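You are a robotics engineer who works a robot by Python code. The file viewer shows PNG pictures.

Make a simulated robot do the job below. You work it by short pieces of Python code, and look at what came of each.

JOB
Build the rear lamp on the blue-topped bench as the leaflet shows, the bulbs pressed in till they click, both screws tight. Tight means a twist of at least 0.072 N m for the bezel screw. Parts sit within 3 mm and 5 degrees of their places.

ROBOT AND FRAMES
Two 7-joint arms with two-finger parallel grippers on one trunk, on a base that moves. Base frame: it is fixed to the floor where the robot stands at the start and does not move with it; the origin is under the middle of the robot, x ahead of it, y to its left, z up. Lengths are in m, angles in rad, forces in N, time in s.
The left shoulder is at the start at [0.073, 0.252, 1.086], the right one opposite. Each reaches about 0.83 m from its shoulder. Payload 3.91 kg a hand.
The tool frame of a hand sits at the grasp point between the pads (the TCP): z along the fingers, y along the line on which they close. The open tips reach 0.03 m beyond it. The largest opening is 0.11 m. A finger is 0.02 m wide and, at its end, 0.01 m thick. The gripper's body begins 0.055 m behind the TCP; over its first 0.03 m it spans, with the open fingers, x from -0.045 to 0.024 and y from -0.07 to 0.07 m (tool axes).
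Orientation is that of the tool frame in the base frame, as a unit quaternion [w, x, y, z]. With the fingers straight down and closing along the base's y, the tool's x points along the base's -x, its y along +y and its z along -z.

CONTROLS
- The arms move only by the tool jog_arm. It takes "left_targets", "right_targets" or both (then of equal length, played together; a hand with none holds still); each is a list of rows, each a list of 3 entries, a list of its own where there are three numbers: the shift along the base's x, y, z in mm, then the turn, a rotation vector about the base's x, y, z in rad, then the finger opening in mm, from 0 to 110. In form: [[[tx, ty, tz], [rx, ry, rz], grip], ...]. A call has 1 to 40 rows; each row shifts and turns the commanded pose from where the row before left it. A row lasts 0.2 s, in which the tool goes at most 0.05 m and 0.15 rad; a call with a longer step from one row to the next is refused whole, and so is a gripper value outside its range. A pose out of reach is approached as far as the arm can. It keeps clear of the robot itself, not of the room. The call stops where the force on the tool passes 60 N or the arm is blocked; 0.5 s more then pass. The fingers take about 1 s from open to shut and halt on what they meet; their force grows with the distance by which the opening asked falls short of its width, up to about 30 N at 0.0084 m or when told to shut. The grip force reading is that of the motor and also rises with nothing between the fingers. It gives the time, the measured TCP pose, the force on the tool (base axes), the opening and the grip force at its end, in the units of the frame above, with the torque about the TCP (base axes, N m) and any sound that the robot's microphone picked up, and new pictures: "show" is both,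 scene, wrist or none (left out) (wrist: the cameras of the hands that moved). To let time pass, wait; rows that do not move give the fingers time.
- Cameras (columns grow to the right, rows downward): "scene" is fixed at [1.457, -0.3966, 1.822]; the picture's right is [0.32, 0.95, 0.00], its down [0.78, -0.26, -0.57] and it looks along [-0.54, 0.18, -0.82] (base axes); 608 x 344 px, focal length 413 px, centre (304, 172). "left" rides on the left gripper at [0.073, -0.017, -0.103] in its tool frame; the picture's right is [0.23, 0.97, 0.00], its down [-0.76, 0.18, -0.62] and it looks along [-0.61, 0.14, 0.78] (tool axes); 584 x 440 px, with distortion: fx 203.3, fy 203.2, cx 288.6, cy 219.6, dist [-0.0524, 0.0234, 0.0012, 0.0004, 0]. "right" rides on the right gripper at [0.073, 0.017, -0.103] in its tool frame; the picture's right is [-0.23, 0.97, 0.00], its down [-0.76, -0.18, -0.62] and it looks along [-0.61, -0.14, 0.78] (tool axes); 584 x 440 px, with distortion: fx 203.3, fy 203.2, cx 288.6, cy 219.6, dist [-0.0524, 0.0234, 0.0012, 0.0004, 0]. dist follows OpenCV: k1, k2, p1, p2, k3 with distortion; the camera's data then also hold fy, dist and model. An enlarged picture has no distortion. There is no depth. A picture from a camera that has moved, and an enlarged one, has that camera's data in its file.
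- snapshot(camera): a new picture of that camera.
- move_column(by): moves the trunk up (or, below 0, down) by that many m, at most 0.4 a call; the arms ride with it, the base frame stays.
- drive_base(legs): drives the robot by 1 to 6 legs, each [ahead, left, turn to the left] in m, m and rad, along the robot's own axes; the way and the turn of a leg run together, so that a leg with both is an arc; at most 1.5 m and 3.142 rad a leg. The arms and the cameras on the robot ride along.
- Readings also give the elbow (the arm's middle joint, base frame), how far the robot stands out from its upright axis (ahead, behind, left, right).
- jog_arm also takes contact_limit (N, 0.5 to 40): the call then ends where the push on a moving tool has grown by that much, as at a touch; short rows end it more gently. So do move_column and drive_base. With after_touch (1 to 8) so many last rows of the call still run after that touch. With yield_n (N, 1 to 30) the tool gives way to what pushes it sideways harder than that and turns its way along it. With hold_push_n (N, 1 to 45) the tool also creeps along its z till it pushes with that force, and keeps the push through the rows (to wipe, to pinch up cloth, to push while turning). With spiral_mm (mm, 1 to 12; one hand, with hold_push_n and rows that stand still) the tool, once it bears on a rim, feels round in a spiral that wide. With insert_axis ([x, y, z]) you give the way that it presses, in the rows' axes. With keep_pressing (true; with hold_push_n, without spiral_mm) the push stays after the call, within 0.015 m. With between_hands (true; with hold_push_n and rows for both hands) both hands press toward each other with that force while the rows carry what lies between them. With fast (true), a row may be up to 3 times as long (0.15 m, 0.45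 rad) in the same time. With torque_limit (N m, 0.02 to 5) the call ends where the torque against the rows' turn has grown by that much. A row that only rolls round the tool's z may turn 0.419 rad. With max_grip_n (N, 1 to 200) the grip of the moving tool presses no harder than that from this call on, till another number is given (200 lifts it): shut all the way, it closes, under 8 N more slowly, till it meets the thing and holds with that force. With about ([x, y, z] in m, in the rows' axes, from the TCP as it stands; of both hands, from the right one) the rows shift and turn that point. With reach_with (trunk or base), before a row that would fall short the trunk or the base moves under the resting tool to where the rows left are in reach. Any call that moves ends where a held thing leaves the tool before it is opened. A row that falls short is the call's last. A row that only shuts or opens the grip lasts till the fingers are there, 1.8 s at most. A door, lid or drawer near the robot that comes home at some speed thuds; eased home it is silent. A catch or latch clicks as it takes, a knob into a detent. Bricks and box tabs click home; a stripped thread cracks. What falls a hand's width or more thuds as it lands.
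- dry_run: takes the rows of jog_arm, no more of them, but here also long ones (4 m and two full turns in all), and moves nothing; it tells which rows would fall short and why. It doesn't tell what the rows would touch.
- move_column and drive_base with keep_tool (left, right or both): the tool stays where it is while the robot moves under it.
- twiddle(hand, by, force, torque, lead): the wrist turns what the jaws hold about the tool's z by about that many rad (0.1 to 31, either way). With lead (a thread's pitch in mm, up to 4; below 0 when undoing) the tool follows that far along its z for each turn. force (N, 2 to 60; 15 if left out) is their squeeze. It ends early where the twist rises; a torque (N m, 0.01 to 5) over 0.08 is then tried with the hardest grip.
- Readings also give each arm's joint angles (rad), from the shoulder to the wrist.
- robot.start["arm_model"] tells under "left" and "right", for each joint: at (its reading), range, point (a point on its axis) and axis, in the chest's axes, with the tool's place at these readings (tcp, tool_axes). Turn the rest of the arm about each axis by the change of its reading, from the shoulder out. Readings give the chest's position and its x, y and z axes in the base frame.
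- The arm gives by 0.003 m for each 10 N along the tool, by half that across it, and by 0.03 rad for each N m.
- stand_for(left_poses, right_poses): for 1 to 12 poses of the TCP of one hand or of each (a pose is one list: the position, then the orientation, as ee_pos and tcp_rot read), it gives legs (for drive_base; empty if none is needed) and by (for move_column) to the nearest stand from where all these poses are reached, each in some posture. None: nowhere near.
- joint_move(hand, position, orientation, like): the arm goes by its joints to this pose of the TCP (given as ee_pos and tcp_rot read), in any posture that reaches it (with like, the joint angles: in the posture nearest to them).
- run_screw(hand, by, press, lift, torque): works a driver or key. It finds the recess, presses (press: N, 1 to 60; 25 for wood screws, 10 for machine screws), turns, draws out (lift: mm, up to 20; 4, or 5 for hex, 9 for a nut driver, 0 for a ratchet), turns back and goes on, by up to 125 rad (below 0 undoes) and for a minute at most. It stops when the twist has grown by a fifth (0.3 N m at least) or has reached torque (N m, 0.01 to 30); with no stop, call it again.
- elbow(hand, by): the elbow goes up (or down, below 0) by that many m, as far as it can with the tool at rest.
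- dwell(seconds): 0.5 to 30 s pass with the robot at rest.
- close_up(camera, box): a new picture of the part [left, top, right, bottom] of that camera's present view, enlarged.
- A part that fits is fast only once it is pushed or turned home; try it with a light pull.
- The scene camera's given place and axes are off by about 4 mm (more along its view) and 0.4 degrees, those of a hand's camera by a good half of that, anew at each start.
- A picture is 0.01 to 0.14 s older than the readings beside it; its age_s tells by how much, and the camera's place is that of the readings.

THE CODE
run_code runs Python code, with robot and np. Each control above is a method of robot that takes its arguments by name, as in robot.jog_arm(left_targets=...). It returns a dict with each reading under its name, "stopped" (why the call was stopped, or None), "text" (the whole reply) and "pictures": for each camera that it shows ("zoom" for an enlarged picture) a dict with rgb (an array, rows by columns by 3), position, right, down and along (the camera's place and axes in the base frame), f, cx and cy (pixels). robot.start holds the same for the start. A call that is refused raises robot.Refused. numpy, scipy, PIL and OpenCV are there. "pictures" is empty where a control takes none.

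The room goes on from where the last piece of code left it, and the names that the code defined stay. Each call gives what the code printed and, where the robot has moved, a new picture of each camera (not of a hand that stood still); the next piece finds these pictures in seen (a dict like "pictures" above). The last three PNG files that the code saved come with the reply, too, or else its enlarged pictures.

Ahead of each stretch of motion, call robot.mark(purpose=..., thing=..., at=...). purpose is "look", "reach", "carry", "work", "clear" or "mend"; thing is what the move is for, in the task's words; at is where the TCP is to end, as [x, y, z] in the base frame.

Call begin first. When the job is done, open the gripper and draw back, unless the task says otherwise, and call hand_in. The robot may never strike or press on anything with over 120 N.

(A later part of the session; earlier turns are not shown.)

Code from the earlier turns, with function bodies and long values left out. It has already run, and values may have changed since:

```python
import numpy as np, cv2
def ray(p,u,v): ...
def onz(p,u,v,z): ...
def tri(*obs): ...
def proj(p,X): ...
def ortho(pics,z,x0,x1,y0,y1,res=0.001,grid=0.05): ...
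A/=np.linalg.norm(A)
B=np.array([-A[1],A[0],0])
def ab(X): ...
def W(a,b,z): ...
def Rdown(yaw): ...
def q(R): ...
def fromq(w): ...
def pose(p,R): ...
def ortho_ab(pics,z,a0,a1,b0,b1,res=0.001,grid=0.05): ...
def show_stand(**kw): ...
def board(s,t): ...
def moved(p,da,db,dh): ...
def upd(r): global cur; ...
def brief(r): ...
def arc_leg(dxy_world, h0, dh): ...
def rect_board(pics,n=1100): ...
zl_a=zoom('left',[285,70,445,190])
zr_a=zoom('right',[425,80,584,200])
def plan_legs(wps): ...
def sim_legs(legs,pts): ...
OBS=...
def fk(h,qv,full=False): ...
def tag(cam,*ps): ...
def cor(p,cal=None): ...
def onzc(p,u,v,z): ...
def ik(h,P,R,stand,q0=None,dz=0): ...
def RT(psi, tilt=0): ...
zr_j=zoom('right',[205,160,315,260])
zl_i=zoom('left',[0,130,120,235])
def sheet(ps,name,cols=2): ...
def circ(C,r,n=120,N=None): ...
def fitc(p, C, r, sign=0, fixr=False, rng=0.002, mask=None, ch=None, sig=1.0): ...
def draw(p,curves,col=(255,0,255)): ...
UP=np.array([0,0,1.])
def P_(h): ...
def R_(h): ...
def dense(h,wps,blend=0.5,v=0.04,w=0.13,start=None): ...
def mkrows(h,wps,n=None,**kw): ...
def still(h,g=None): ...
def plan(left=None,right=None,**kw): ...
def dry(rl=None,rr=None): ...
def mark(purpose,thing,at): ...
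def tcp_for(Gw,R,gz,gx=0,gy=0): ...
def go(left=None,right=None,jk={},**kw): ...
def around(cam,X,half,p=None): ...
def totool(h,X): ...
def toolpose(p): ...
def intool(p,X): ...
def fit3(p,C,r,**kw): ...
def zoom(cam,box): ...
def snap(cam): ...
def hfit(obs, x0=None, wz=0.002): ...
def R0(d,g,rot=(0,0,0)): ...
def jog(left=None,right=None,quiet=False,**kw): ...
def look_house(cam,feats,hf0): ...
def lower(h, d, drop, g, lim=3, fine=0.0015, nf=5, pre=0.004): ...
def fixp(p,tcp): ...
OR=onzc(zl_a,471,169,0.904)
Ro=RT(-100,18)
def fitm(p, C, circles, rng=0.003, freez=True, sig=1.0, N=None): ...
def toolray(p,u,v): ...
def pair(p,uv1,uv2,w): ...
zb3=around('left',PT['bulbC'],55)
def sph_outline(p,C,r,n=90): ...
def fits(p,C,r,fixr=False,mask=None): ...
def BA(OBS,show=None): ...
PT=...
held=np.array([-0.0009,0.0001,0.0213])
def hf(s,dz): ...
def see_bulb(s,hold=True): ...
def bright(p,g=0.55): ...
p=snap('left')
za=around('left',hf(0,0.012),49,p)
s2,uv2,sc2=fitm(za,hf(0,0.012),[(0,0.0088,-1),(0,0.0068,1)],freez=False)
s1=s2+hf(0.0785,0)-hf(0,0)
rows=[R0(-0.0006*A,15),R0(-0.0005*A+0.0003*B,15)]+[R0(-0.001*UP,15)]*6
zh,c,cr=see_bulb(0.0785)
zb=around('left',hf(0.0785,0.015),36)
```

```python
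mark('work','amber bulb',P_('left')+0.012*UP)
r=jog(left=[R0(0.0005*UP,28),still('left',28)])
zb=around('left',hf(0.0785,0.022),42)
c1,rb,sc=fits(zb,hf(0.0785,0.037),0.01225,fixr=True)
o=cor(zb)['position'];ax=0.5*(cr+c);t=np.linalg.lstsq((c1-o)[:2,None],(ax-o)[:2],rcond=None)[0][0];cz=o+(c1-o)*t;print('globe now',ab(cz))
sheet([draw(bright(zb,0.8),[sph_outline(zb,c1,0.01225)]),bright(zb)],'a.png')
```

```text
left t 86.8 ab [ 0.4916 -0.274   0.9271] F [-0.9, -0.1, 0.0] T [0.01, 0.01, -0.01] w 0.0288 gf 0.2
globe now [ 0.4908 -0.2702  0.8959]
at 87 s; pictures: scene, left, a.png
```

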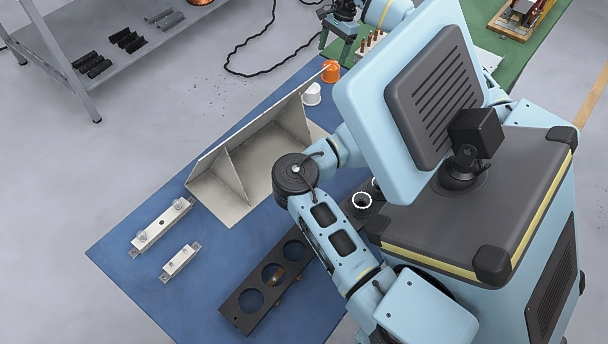

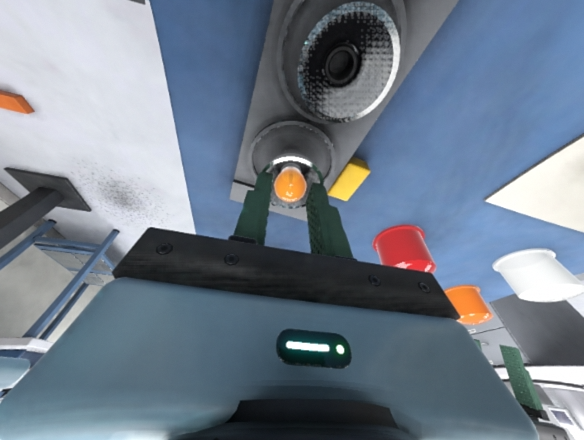

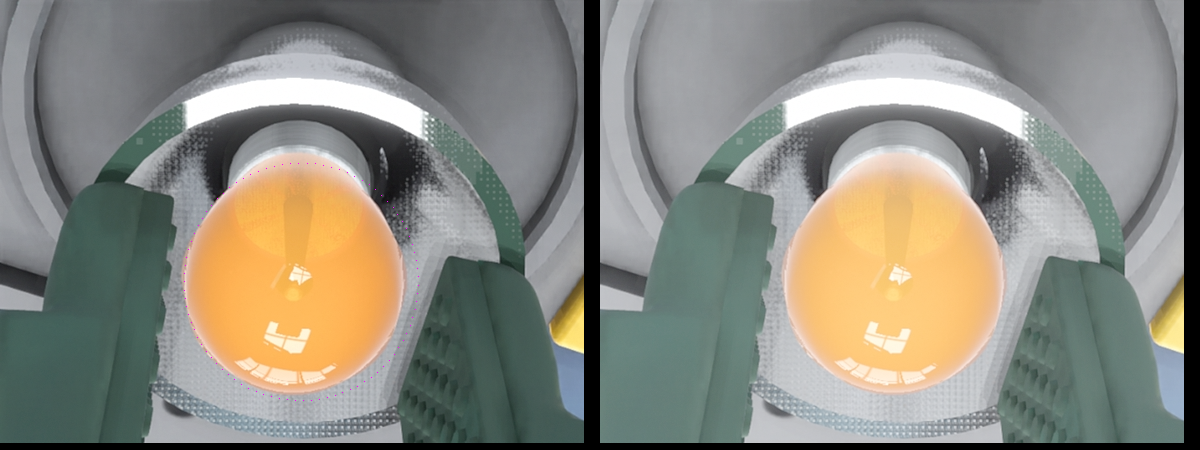

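```python
Rv=RT(-90,0)
top=np.array([*(P_('left')+R_('left').apply(held))[:2],0.916]);print(ab(top))
Pp=tcp_for(top,Rv,0.03)
mark('work','amber bulb',Pp-0.008*UP)
go(left=[(P_('left')+0.014*UP,None,28),(Pp+0.002*UP,Rv,6)],v=0.015,w=0.06)
r=jog(left=[still('left',0)],quiet=True)
r=jog(left=[R0(-0.002*UP,0)]*3+[R0(-0.0012*UP,0)]*12,contact_limit=15)
zb=around('left',hf(0.0785,0.03),42);sheet([bright(zb,0.8)],'a.png',1)
```

```text
[ 0.4915 -0.2695  0.916 ]
left t 88.5 ab [ 0.491  -0.2741  0.9425] F [-0.2, -0.4, -0.1] T [0.02, -0.02, 0.02] w 0.0091 gf 0.2
left t 91.1 ab [ 0.4918 -0.2734  0.939 ] F [-0.5, 0.3, 1.0] T [-0.03, 0.01, 0.01] w 0.0001 gf 23.3
   >> ['heard: snap', "stopped in row 7 (left hand): the force on the tool changed by as much as was asked; the commanded pose now lies on the row's line, as far along as the tool got"]
at 91 s; pictures: scene, left, a.png
```

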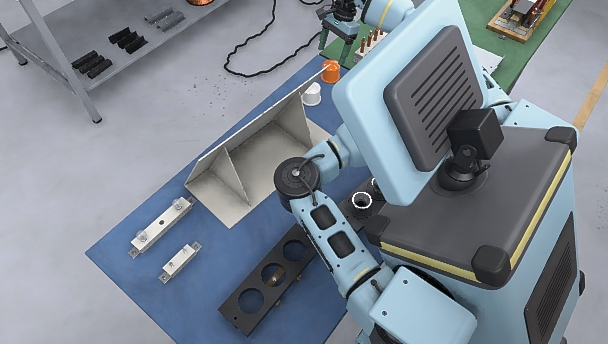

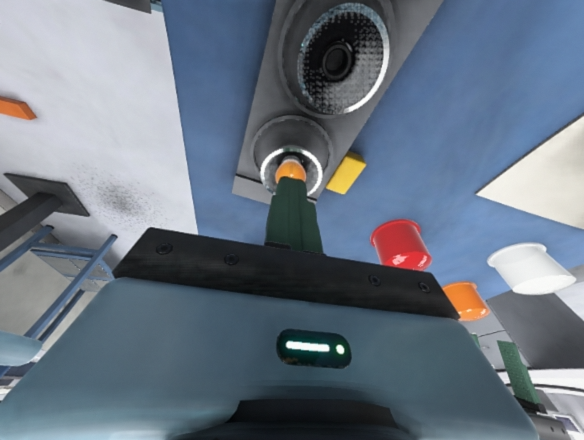

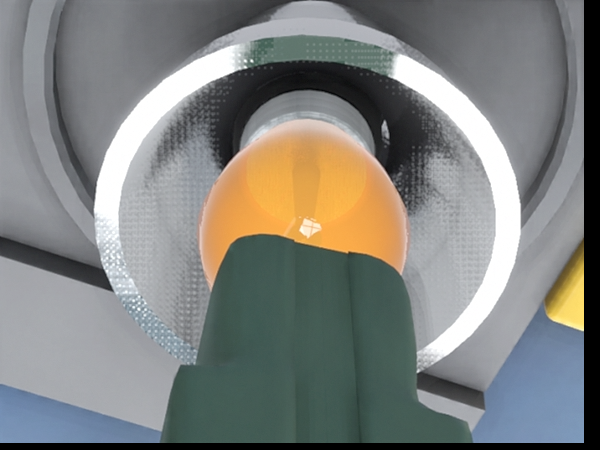

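```python
print('leaflet corner',ab(onzc(zb3,445,320,0.849)))
Rg=RT(-90,0);GB=W(0.1003,-0.8488,0.888);Pg=tcp_for(GB,Rg,0.024)
mark('reach','clear bulb',Pg)
p0=P_('left')
go(left=[(p0+0.025*UP-0.01*B,None,10),(W(0.37,-0.68,0.975),Rg,36),(W(0.22,-0.825,0.965),Rg,40),(Pg+0.028*UP,Rg,40)])
zb1=around('left',GB,55);c,rb,sc=fits(zb1,GB,0.01225,fixr=True);print(ab(c),sc,ab(toolpose(zb1)[0]))
sheet([draw(zb1,[sph_outline(zb1,c,0.01225),circ(c-0.016*UP,0.008)])],'a.png',1)
```

```text
leaflet corner [ 0.0474 -0.6668  0.849 ]
left t 95.8 ab [ 0.1015 -0.8505  0.9409] F [0.9, 0.1, -0.4] T [-0.03, 0.02, 0.01] w 0.0393 gf 0.1
[ 0.1005 -0.8476  0.888 ] 6.672627604149305 [ 0.0998 -0.8498  0.9409]
at 96 s; pictures: scene, left, a.png
```

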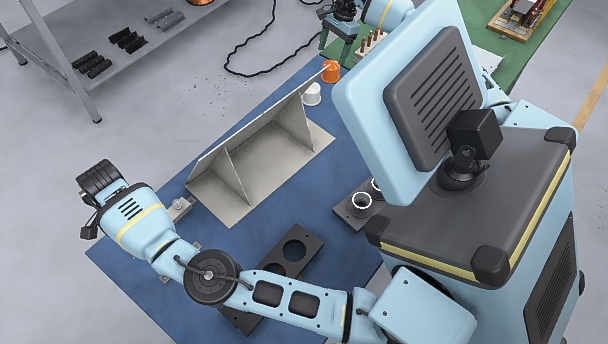

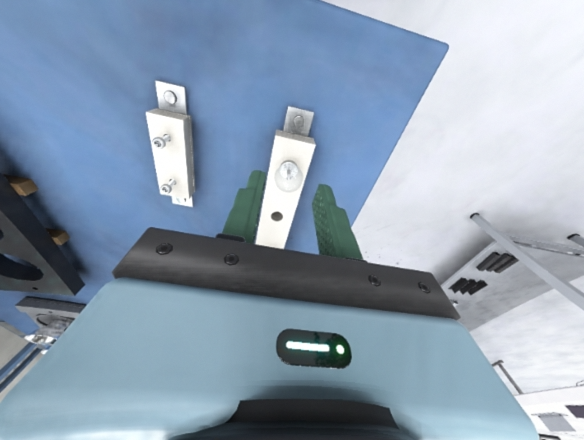

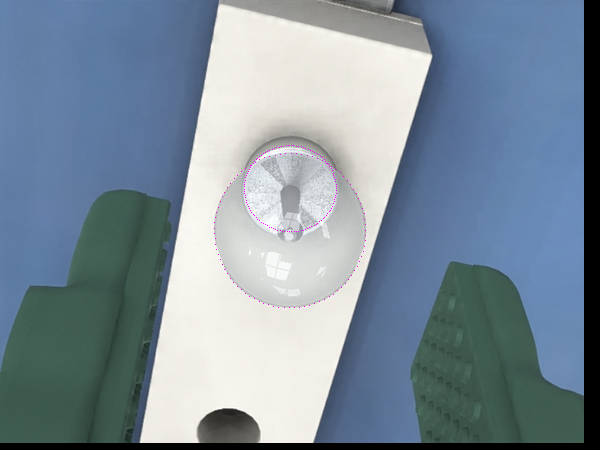

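```python
def rel(h,pic,target): return P_(h)+np.array(target)-toolpose(pic)[0]
OBS['bulbA'].append((zb1,*proj(cor(zb1),c)[0]))
p=snap('left');zsA=around('left',PT['screwA'],36,p);zsB=around('left',PT['screwB'],36,p)
Pg=tcp_for(c,Rg,0.024)
go(left=[(rel('left',zb1,Pg),Rg,35)],v=0.018)
r=jog(left=[still('left',15),still('left',15)],max_grip_n=12)
assert 0.02<r['left_gripper_width']<0.026
zg=around('left',GB,49);cg,rb,sc=fits(zg,GB,0.01225,fixr=True);held=intool(zg,cg);print('held',held)
S=hf(0,0);Rp=RT(-90,0)
Pt=np.array([S[0],S[1],0.912])-Rp.apply(held)
mark('carry','clear bulb',Pt-0.012*UP)
p0=P_('left')
go(left=[(p0+0.05*UP,None),(W(0.22,-0.815,0.975),Rp),(W(0.36,-0.68,0.98),Rp),(np.array([Pt[0],Pt[1],0.972])-0.01*B,Rp),(Pt,Rp)])
def aim(s):
    p=snap('left');P,R=toolpose(p);Hc=P+R.apply(held);z=around('left',Hc-0.016*UP,49,p)
    c,rb,sc=fits(z,Hc,0.01225,fixr=True)
    so,uv,sc2=fitm(z,hf(s,0.012),[(0,0.0088,-1),(0,0.0068,1)],freez=False)
    cr,uv,sc3=fitm(z,hf(s,0.0285),[(0,0.025,0),(0,0.022,0)],freez=False)
    print('globe',ab(c),intool(z,c),'socket',ab(so),round(sc2,1),'rim',ab(cr),round(sc3,1))
    sheet([draw(bright(z,0.7),[sph_outline(z,c,0.01225),circ(c-0.030*UP,0.0058),circ(so,0.0088),circ(so,0.0068),circ(cr,0.025)]),bright(z,0.7),zsA,zsB],'a.png')
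    return z,c,so,cr
zh,c,so,cr=aim(0)
```

```text
left t 97.0 ab [ 0.1017 -0.8467  0.9113] F [0.5, -0.5, 0.3] T [0.0, 0.01, 0.04] w 0.0349 gf 0.0
left t 98.4 ab [ 0.1016 -0.8468  0.9113] F [-0.8, 0.1, 0.0] T [-0.03, -0.02, 0.0] w 0.0229 gf 9.3
held [ 0.001  -0.      0.0236]
left t 102.8 ab [ 0.4805 -0.3478  0.9348] F [0.0, -0.4, 0.8] T [-0.02, -0.03, 0.02] w 0.0229 gf 9.8
globe [ 0.4802 -0.3482  0.9111] [0.0011 0.     0.0236] socket [ 0.481  -0.3483  0.8765] 3.0 rim [ 0.4804 -0.3474  0.893 ] 11.3
at 103 s; pictures: scene, left, a.png
```

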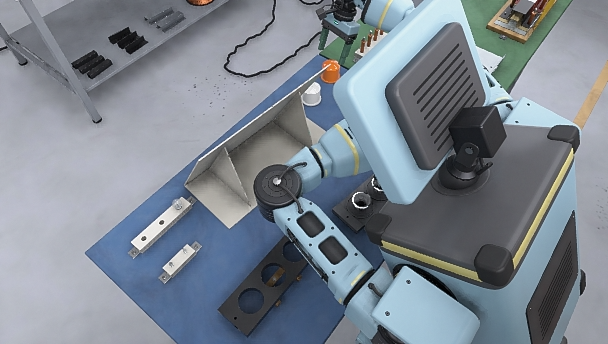

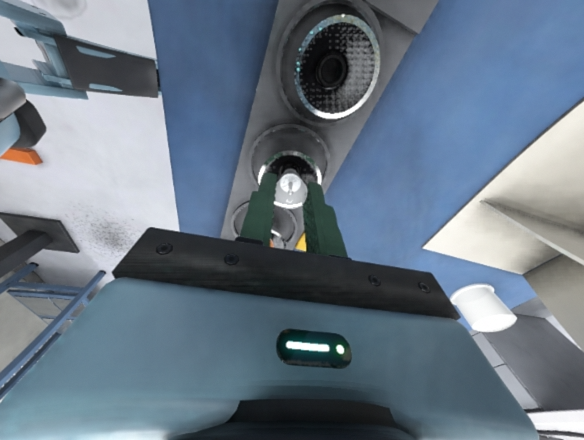

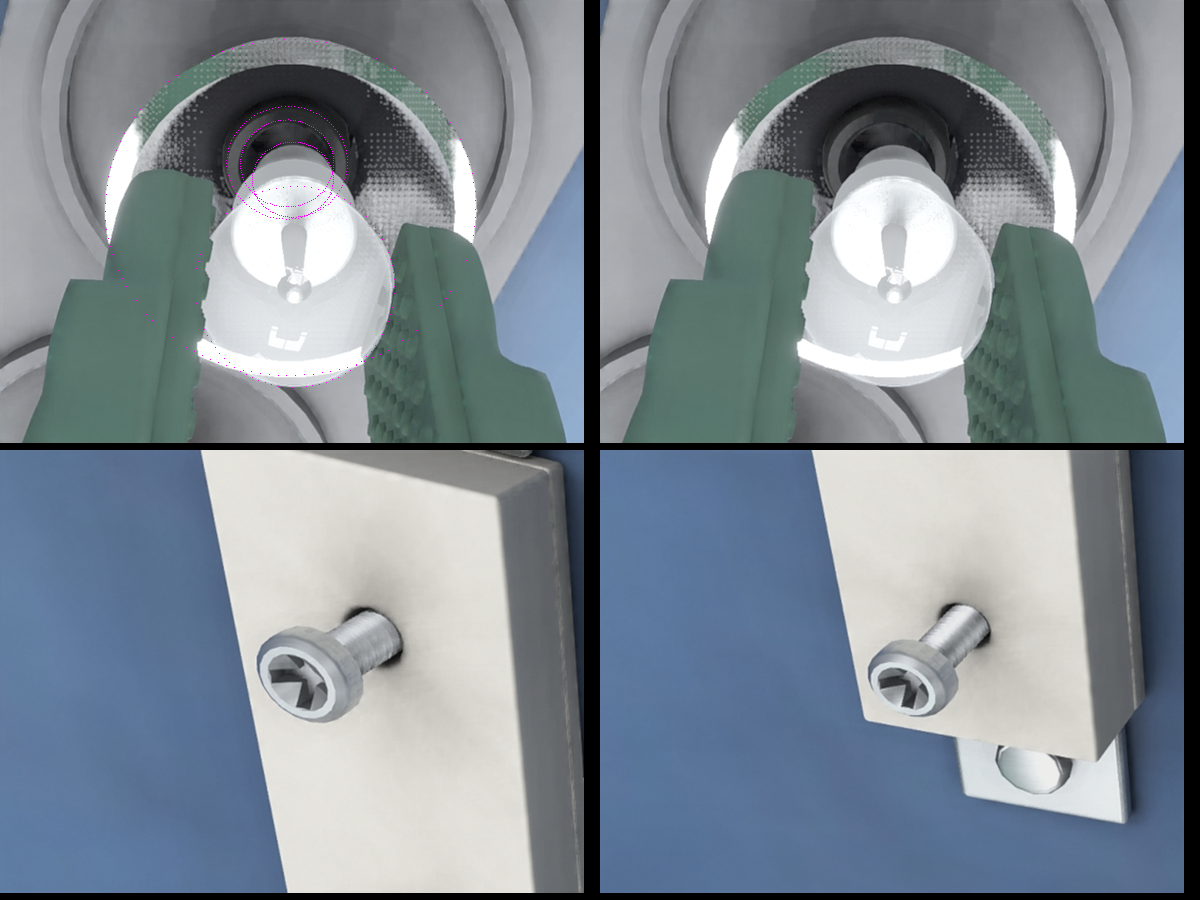

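```python
OBS['screwA'].append((zsA,297,228));OBS['screwB'].append((zsB,303,237))
d=so-c;d[2]=0
rows=[R0(d-0.0015*UP,15)]+[R0(-0.0016*UP,15)]*5
r=jog(left=rows,contact_limit=3)
zh,c,so,cr=aim(0)
```

```text
left t 104.9 ab [ 0.4811 -0.3474  0.9253] F [-0.8, 0.2, 0.3] T [0.0, 0.01, 0.01] w 0.0229 gf 9.7
   >> ["stopped in row 6 (left hand): the force on the tool changed by as much as was asked; the commanded pose now lies on the row's line, as far along as the tool got"] 
globe [ 0.4803 -0.3479  0.9025] [ 0.0011 -0.0001  0.0236] socket [ 0.4806 -0.3485  0.8765] 1.4 rim [ 0.4799 -0.347   0.893 ] 10.6
at 105 s; pictures: scene, left, a.png
```

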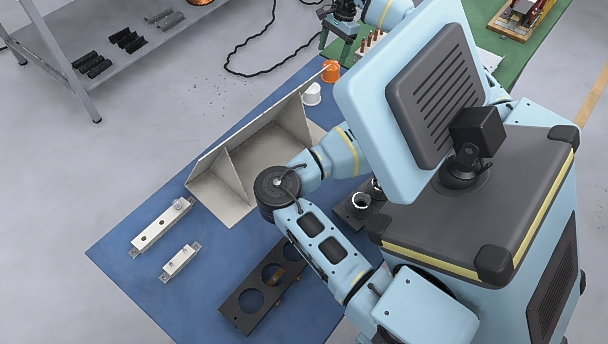

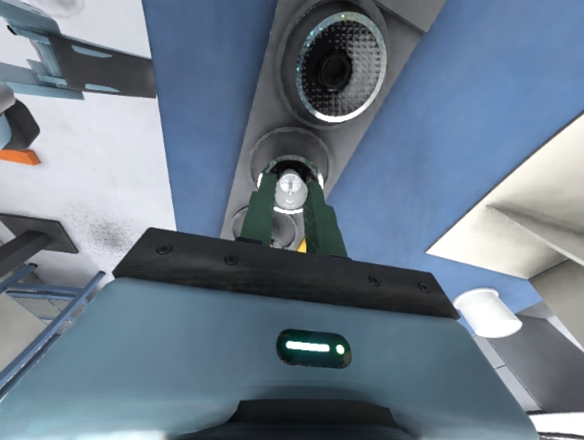

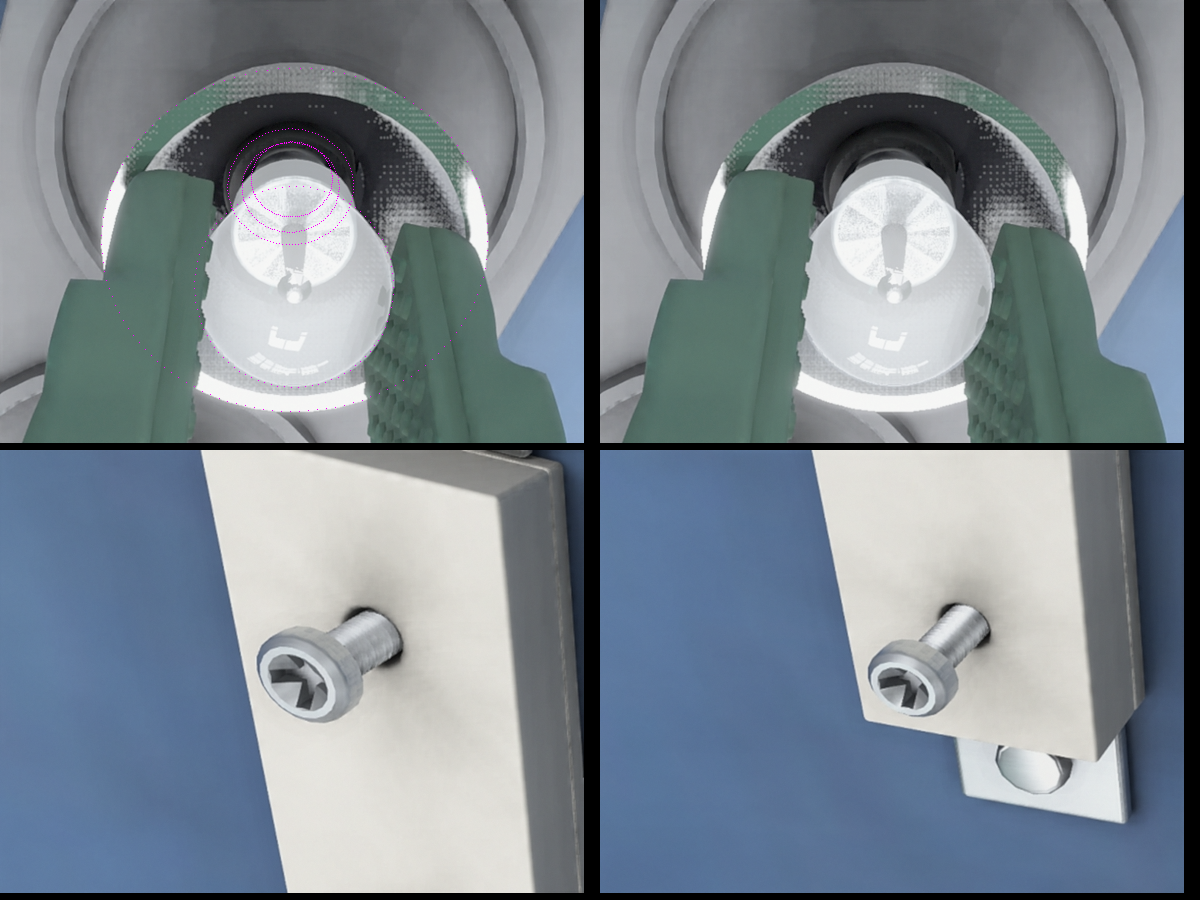

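```python
def press_bulb(name,Rv,axis_xy):
    mark('work',name,np.array([axis_xy[0],axis_xy[1],0.939]))
    jog(left=[R0(0.0005*UP,28)],quiet=True)
    Pp=tcp_for([axis_xy[0],axis_xy[1],0.917],Rv,0.03)
    go(left=[(P_('left')+0.015*UP,None,28),(Pp,Rv,12)],v=0.015,w=0.06)
    jog(left=[still('left',0)],quiet=True)
    return jog(left=[R0(-0.002*UP,0)]*3+[R0(-0.0012*UP,0)]*10,contact_limit=15)
r=press_bulb('clear bulb',Rp,P_('left')+R_('left').apply(held))
zb=around('left',hf(0,0.03),42);sheet([bright(zb,0.8)],'a.png',1)
```

```text
left t 107.5 ab [ 0.4815 -0.3475  0.948 ] F [-0.6, 0.3, 0.4] T [-0.02, 0.0, -0.01] w 0.0127 gf 0.1
left t 111.3 ab [ 0.4802 -0.3487  0.9396] F [-0.5, -0.4, 0.2] T [0.01, 0.05, -0.01] w 0.0001 gf 21.6
   >> ['heard: snap', "stopped in row 12 (left hand): the force on the tool changed by as much as was asked; the commanded pose now lies on the row's line, as far along as the tool got"]
at 111 s; pictures: scene, left, a.png
```

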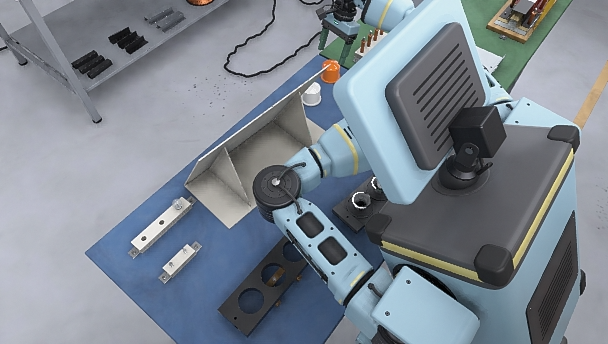

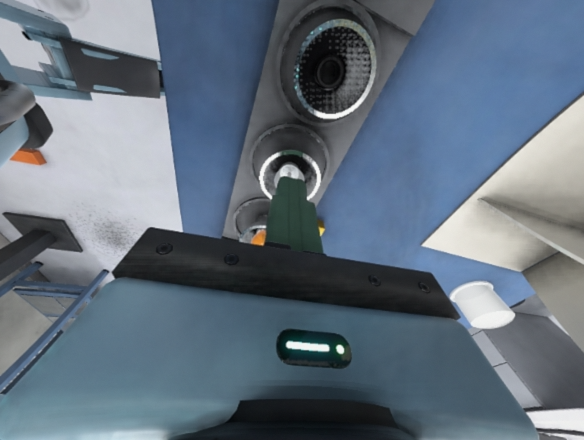

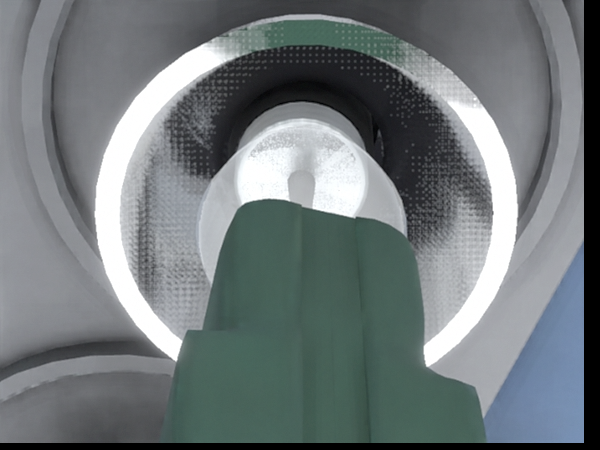

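```python
Rg=RT(-90,-10);GB=W(0.1002,-0.7330,0.888);Pg=tcp_for(GB,Rg,0.024,gx=0.0015)
mark('reach','clear bulb',Pg)
p0=P_('left')
go(left=[(p0+0.025*UP-0.01*B,None,10),(W(0.37,-0.69,0.975),Rg,36),(W(0.22,-0.785,0.965),Rg,40),(W(0.125,-0.765,0.95),Rg,40),(Pg+0.028*UP,Rg,40)])
zb1=around('left',GB,55);c,rb,sc=fits(zb1,GB,0.01225,fixr=True);print(ab(c),sc,ab(toolpose(zb1)[0]))
sheet([draw(zb1,[sph_outline(zb1,c,0.01225),circ(c-0.016*UP,0.008)])],'a.png',1)
```

```text
left t 115.4 ab [ 0.1005 -0.7347  0.9386] F [-0.3, -0.4, -0.6] T [0.0, 0.01, 0.0] w 0.0403 gf 0.0
[ 0.0996 -0.7315  0.888 ] 5.543569001115556 [ 0.1001 -0.7356  0.9392]
at 115 s; pictures: scene, left, a.png
```

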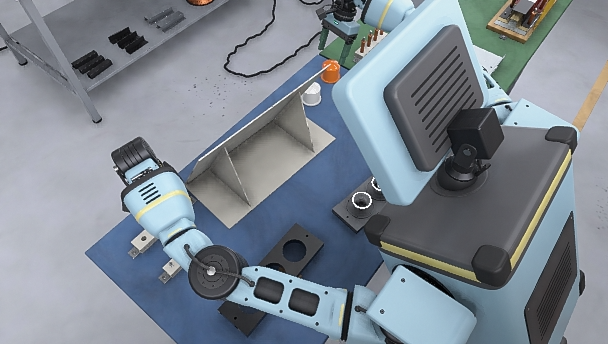

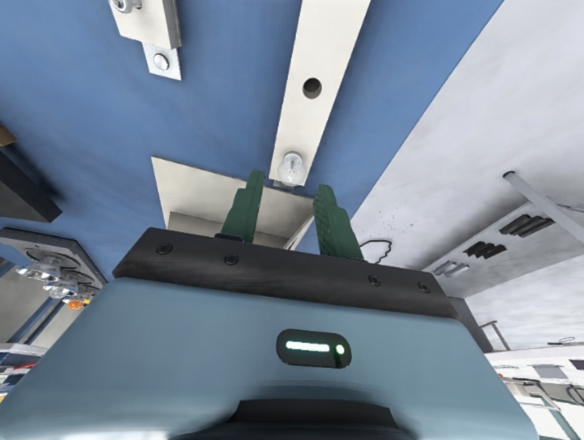

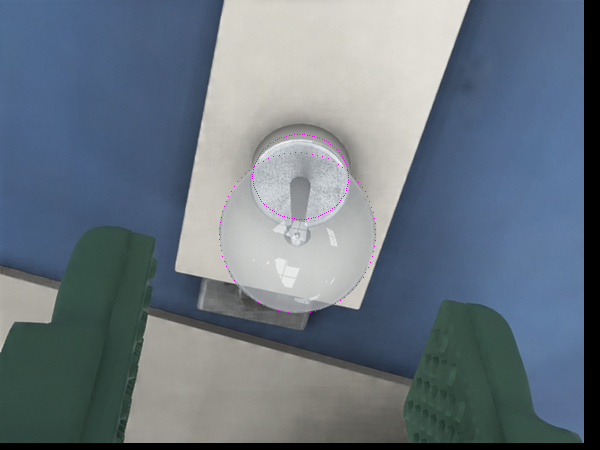

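```python
c[:2]=c[:2]*0.6+GB[:2]*0.4
Pg=tcp_for(c,Rg,0.024,gx=0.0015)
go(left=[(rel('left',zb1,Pg),Rg,35)],v=0.018)
r=jog(left=[still('left',15),still('left',15)],max_grip_n=12)
assert 0.02<r['left_gripper_width']<0.026
zg=around('left',GB,49);cg,rb,sc=fits(zg,GB,0.01225,fixr=True);held=intool(zg,cg);print('held',held)
S=hf(-0.0785,0);Rp=RT(-90,-10)
Pt=np.array([S[0],S[1],0.912])-Rp.apply(held)
mark('carry','clear bulb',Pt-0.01*UP)
p0=P_('left')
go(left=[(p0+0.045*UP,None),(W(0.2,-0.78,0.972),Rp),(W(0.36,-0.69,0.98),Rp),(np.array([Pt[0],Pt[1],0.972])-0.01*B,Rp),(Pt,Rp)])
zh,c,so,cr=aim(-0.0785)
```

```text
left t 116.8 ab [ 0.1007 -0.736   0.9131] F [0.1, -0.2, -0.4] T [0.0, -0.04, 0.0] w 0.0361 gf 0.0
left t 118.2 ab [ 0.1008 -0.7361  0.9132] F [-0.7, 0.4, -0.1] T [0.0, 0.0, -0.02] w 0.0226 gf 11.1
held [ 0.0001 -0.      0.025 ]
left t 122.2 ab [ 0.4681 -0.4299  0.9353] F [-0.4, 0.1, 0.4] T [-0.03, -0.01, -0.02] w 0.0226 gf 11.4
globe [ 0.4683 -0.4249  0.9104] [-0.0001  0.      0.025 ] socket [ 0.4698 -0.4247  0.8765] 4.1 rim [ 0.4696 -0.4232  0.893 ] 14.1
at 122 s; pictures: scene, left, a.png
```

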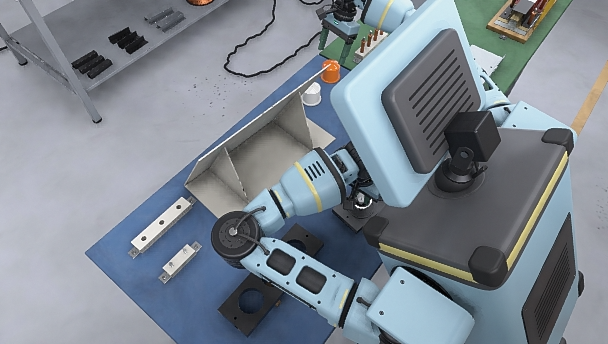

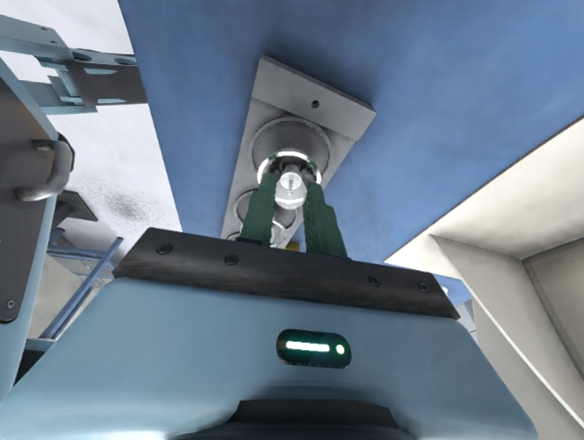

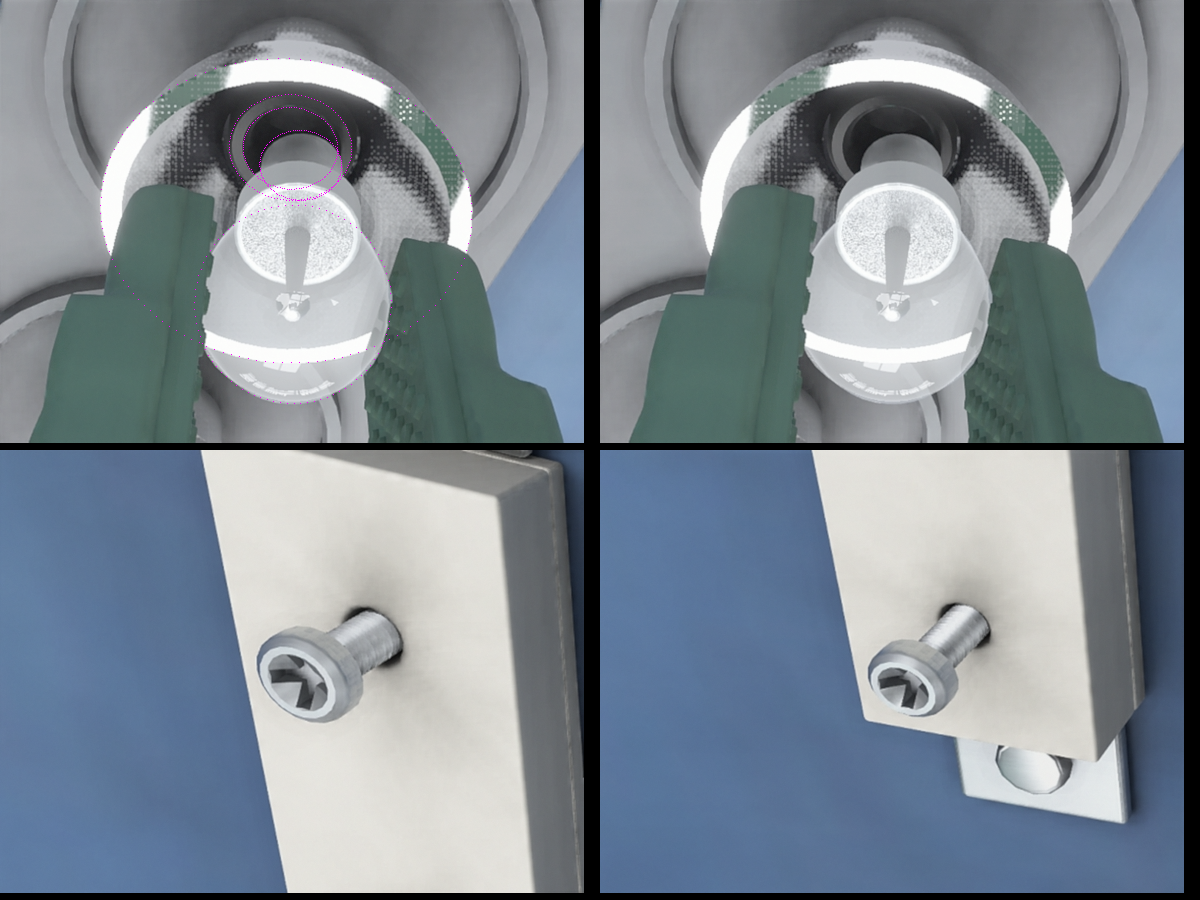

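```python
d=so-c;d[2]=0
rows=[R0(d-0.001*UP,15)]+[R0(-0.0015*UP,15)]*5
r=jog(left=rows,contact_limit=3)
zh,c,so,cr=aim(-0.0785)
```

```text
left t 123.8 ab [ 0.4705 -0.4283  0.9259] F [0.2, -0.8, 0.7] T [-0.01, 0.01, -0.01] w 0.0226 gf 11.8
globe [ 0.4695 -0.4244  0.902 ] [-0.0002  0.0001  0.025 ] socket [ 0.4708 -0.4286  0.8765] 1.8 rim [ 0.4692 -0.4237  0.893 ] 12.9
at 124 s; pictures: scene, left, a.png
```

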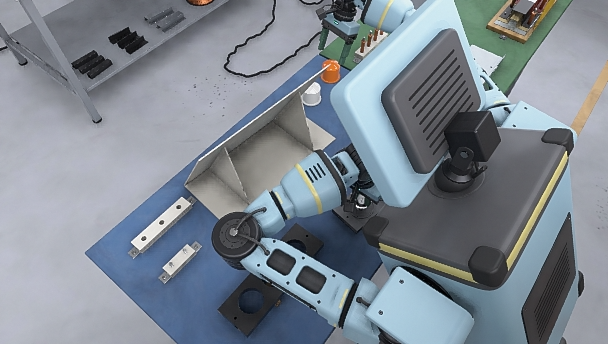

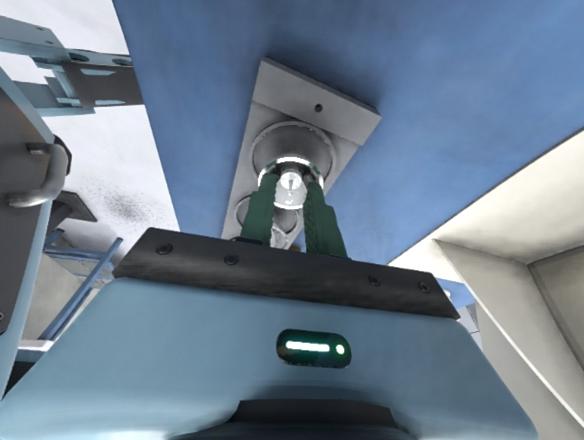

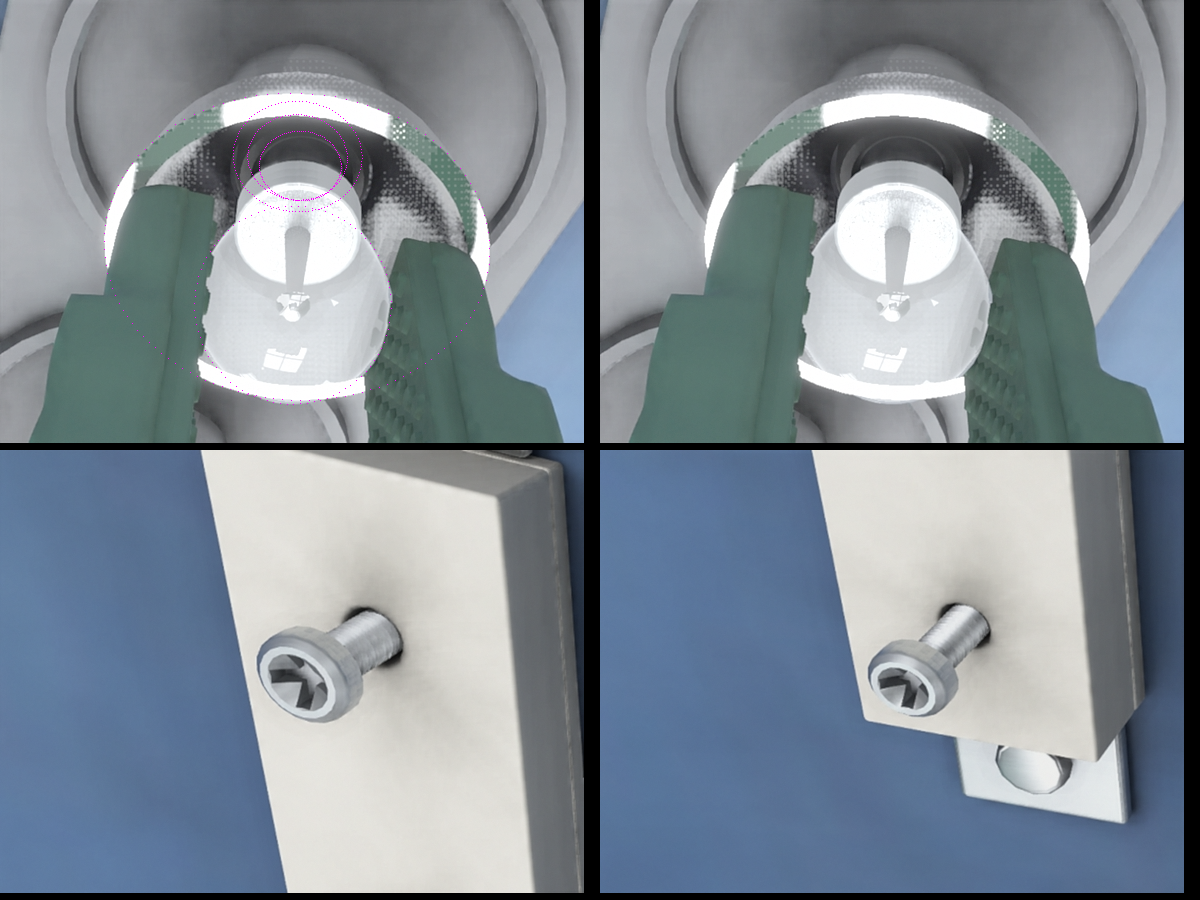

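```python
r=press_bulb('clear bulb',RT(-90,0),P_('left')+R_('left').apply(held))
zb=around('left',hf(-0.0785,0.03),42)
zo=around('right',OR,70)
LEN=[(0.0025-0.056,0.033,0)]
sheet([bright(zb,0.8),zo],'a.png',2)
```

```text
left t 125.9 ab [ 0.4713 -0.4226  0.9489] F [0.7, -0.1, -0.4] T [0.02, 0.0, -0.01] w 0.0115 gf 0.1
left t 129.7 ab [ 0.4717 -0.4235  0.9392] F [-1.2, -0.2, 1.0] T [-0.04, 0.0, 0.0] w 0.0 gf 0.0
   >> ['heard: snap', "stopped in row 12 (left hand): the force on the tool changed by as much as was asked; the commanded pose now lies on the row's line, as far along as the tool got"]
at 130 s; pictures: scene, left, a.png
```

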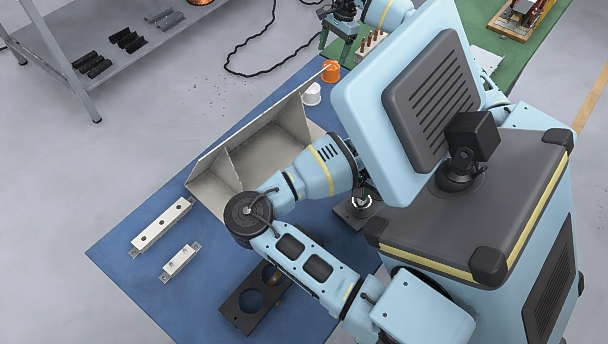

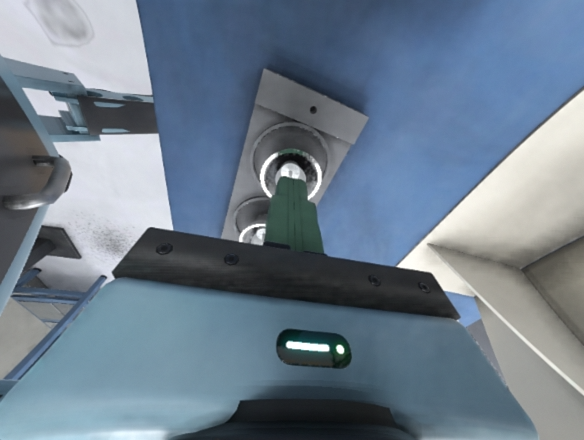

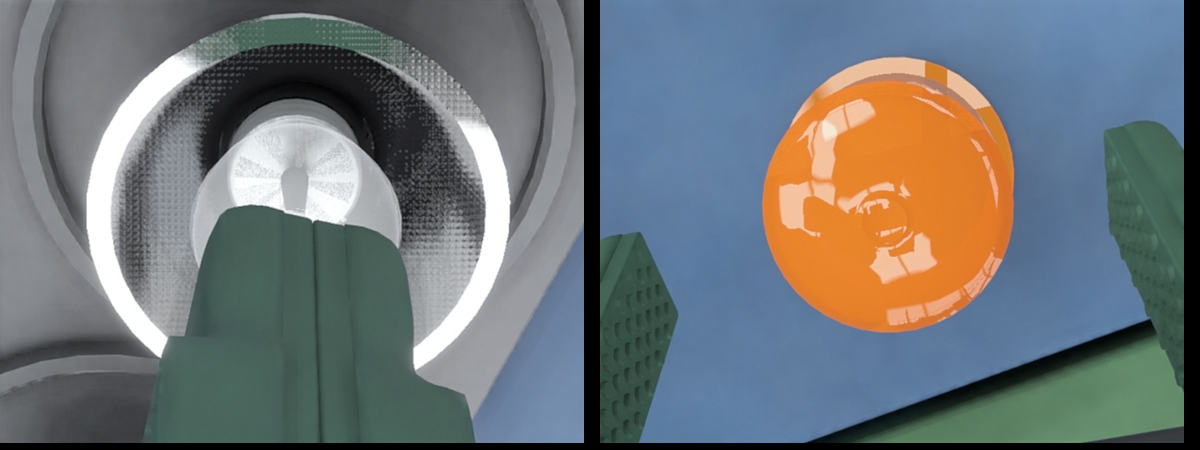

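```python
for p,C in [(zl_a,PT['white']),(zr_a,PT['white']),(zl_i,PT['white']),(zr_j,PT['red']),(zo,OR)]:
    c1,r1,uv,sc=fitc(p,np.array([C[0],C[1],0.8515]),0.033,0,rng=0.002)
    c2,r2,uv,sc2=fitc(p,np.array([C[0],C[1],0.900]),0.027,0,rng=0.003)
    print(ab(c1),round(r1,4),round(sc,1),ab(c2),round(r2,4),round(sc2,1))
pics=[]
for p,C in [(zl_a,PT['white']),(zr_a,PT['white']),(zl_i,PT['white']),(zo,OR)]:
    f=lambda z:np.array([C[0],C[1],z])
    pics.append(draw(p,[circ(f(0.8515),0.033),circ(f(0.8485),0.033),circ(f(0.900),0.0265),circ(f(0.8515),0.0285)]))
sheet(pics,'a.png')
```

```text
[ 0.1143 -0.1862  0.8515] 0.0329 8.5 [ 0.1136 -0.1866  0.9   ] 0.0286 10.6
[ 0.1149 -0.1869  0.8515] 0.0331 8.4 [ 0.1131 -0.1887  0.9   ] 0.0287 11.2
[ 0.1151 -0.188   0.8515] 0.033 7.6 [ 0.1186 -0.1921  0.9   ] 0.0285 9.4
[ 0.3218 -0.1806  0.8515] 0.0328 6.6 [ 0.3232 -0.1817  0.9   ] 0.0285 8.1
[ 0.1022 -0.0628  0.8515] 0.0335 6.0 [ 0.1015 -0.0636  0.9   ] 0.0285 8.6
at 130 s; pictures: a.png
```

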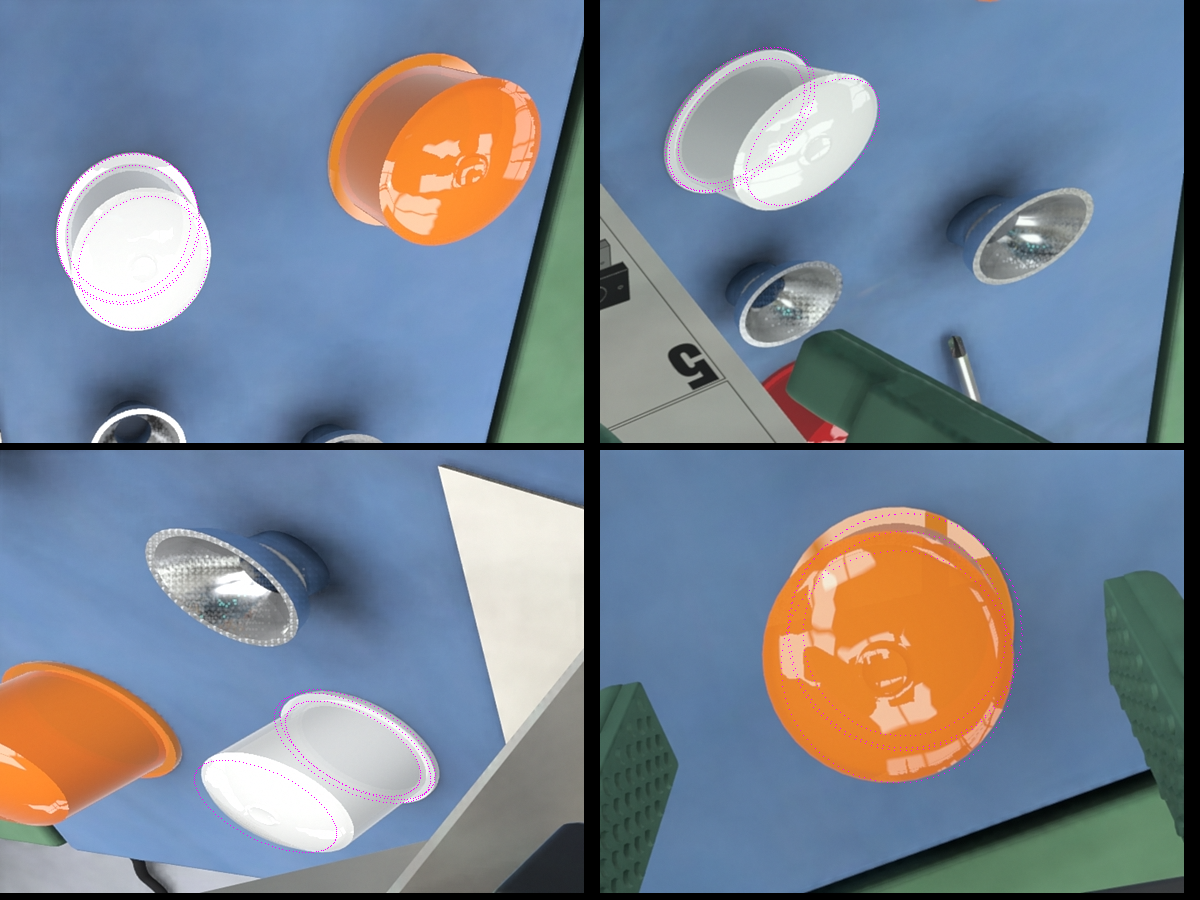

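```python
LENS=[(0,0.029,0),(-0.0455,0.033,0)]
def fit_lens(p,C,rng=0.003): return fitm(p,C,LENS,freez=False,rng=rng)
cO,uv,sc=fit_lens(zo,np.array([OR[0],OR[1],0.897]));print(ab(cO),sc)
Pg=tcp_for([cO[0],cO[1],0.882],Ro,0.011)
BZ=W(0.4195,-0.7187,0.881);Rb=RT(-90+0.3,0)
mark('reach','orange lens',Pg)
p0=P_('left')
go(left=[(p0+0.03*UP-0.01*B,None,15),(W(0.44,-0.6,0.985),Rb,80),(np.array([BZ[0],BZ[1],0.97]),Rb,110)],right=[(rel('right',zo,Pg),Ro,76)])
r=jog(right=[still('right',48),still('right',48)],max_grip_n=14)
assert 0.054<r['right_gripper_width']<0.06
zg=around('right',cO,85);cg,uv,sc=fit_lens(zg,cO);held=intool(zg,cg);print('held',held,sc)
sheet([draw(zo,[circ(cO,0.029),circ(cO-0.0455*UP,0.033)]),draw(zg,[circ(cg,0.029),circ(cg-0.0455*UP,0.033)])],'a.png')
```

```text
[ 0.1018 -0.0632  0.897 ] 13.861528270663396
left t 132.6 ab [ 0.418  -0.7181  0.9702] F [0.3, -0.1, -0.2] T [-0.01, -0.01, 0.0] w 0.108 gf 0.0
right t 132.6 ab [ 0.103  -0.0583  0.8912] F [-0.1, -0.1, 0.1] T [0.04, -0.01, 0.0] w 0.0783 gf 0.1
right t 134.2 ab [ 0.1031 -0.0582  0.8913] F [0.2, -0.6, -0.9] T [-0.04, -0.02, -0.02] w 0.0571 gf 11.9
held [ 0.0043 -0.0001 -0.0044] 10.909931777598267
at 134 s; pictures: scene, right, left, a.png
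```

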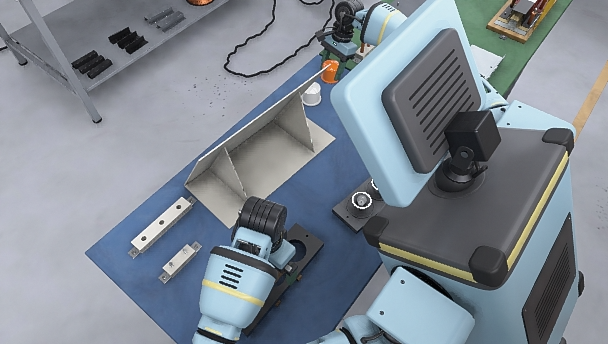

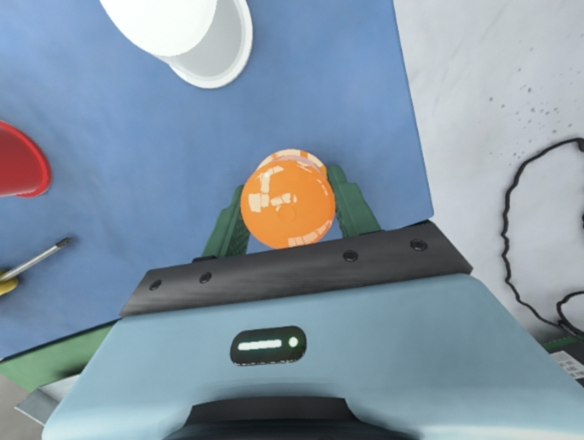

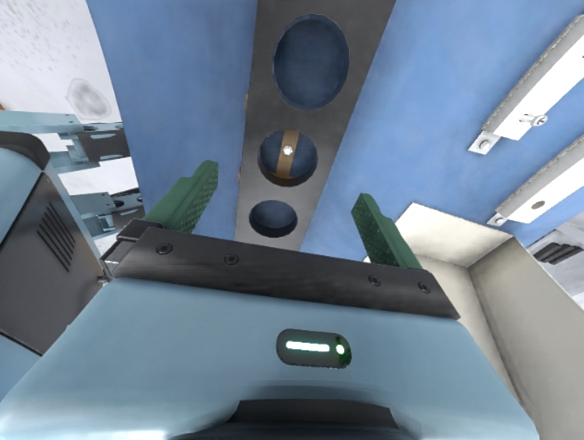

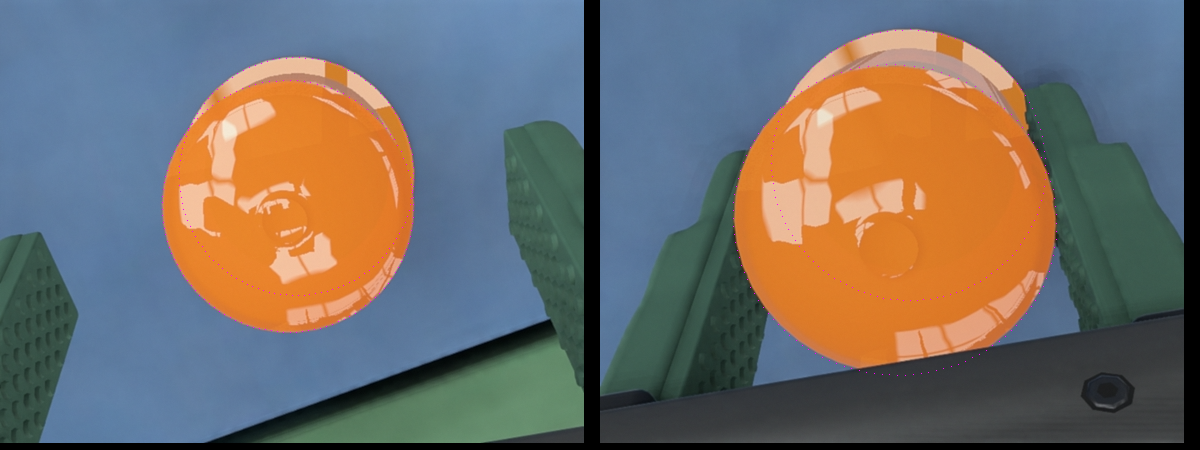

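```python
def carry_lens(s,Rp,via,name):
    S=hf(s,0);Pt=np.array([S[0],S[1],0.900+0.0485])-Rp.apply(held)
    mark('carry',name,Pt-0.037*UP);p0=P_('right');zc=Pt[2]+0.024
    go(right=[(np.array([p0[0],p0[1],zc]),None)]+[(W(a,b,zc+0.003),R) for a,b,R in via]+[(np.array([Pt[0],Pt[1],zc]),Rp),(Pt,Rp)])
def aim_lens(s,extra=()):
    p=snap('right');P,R=toolpose(p);Hc=P+R.apply(held);z=around('right',Hc-0.03*UP,85,p)
    c,uv,sc=fit_lens(z,Hc,rng=0.0015)
    pics=[];res=[]
    for s2 in (s,)+tuple(extra):
        z2=z if s2==s else around('right',hf(s2,0),75,p)
        cr,uv,sc2=fitm(z2,hf(s2,0),[(0,0.0343,1),(0,0.0385,0)],freez=False,rng=0.0025)
        res.append(cr-hf(s2,0)+hf(s,0));print('ring',s2,'->',ab(res[-1]),round(sc2,1))
        pics.append(draw(z2,[circ(cr,0.0343),circ(cr,0.0385)]+([circ(c,0.029),circ(c-0.0455*UP,0.033)] if s2==s else [])))
    print('lens',ab(c),intool(z,c),round(sc,1));sheet(pics+[z],'a.png');return c,res
carry_lens(0.0785,RT(-35,18),[(0.30,-0.10,RT(-65,18))],'orange lens')
c,res=aim_lens(0.0785,(0,))
```

```text
right t 137.7 ab [ 0.4898 -0.2699  0.9442] F [0.1, 0.0, -0.4] T [0.0, -0.03, 0.01] w 0.0571 gf 11.9
ring 0.0785 -> [ 0.4894 -0.2662  0.8645] 5.3
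ring 0 -> [ 0.4921 -0.2702  0.8645] 7.1
lens [ 0.4921 -0.2718  0.949 ] [ 0.0047  0.0002 -0.0043] 10.7
at 138 s; pictures: scene, right, a.png
```

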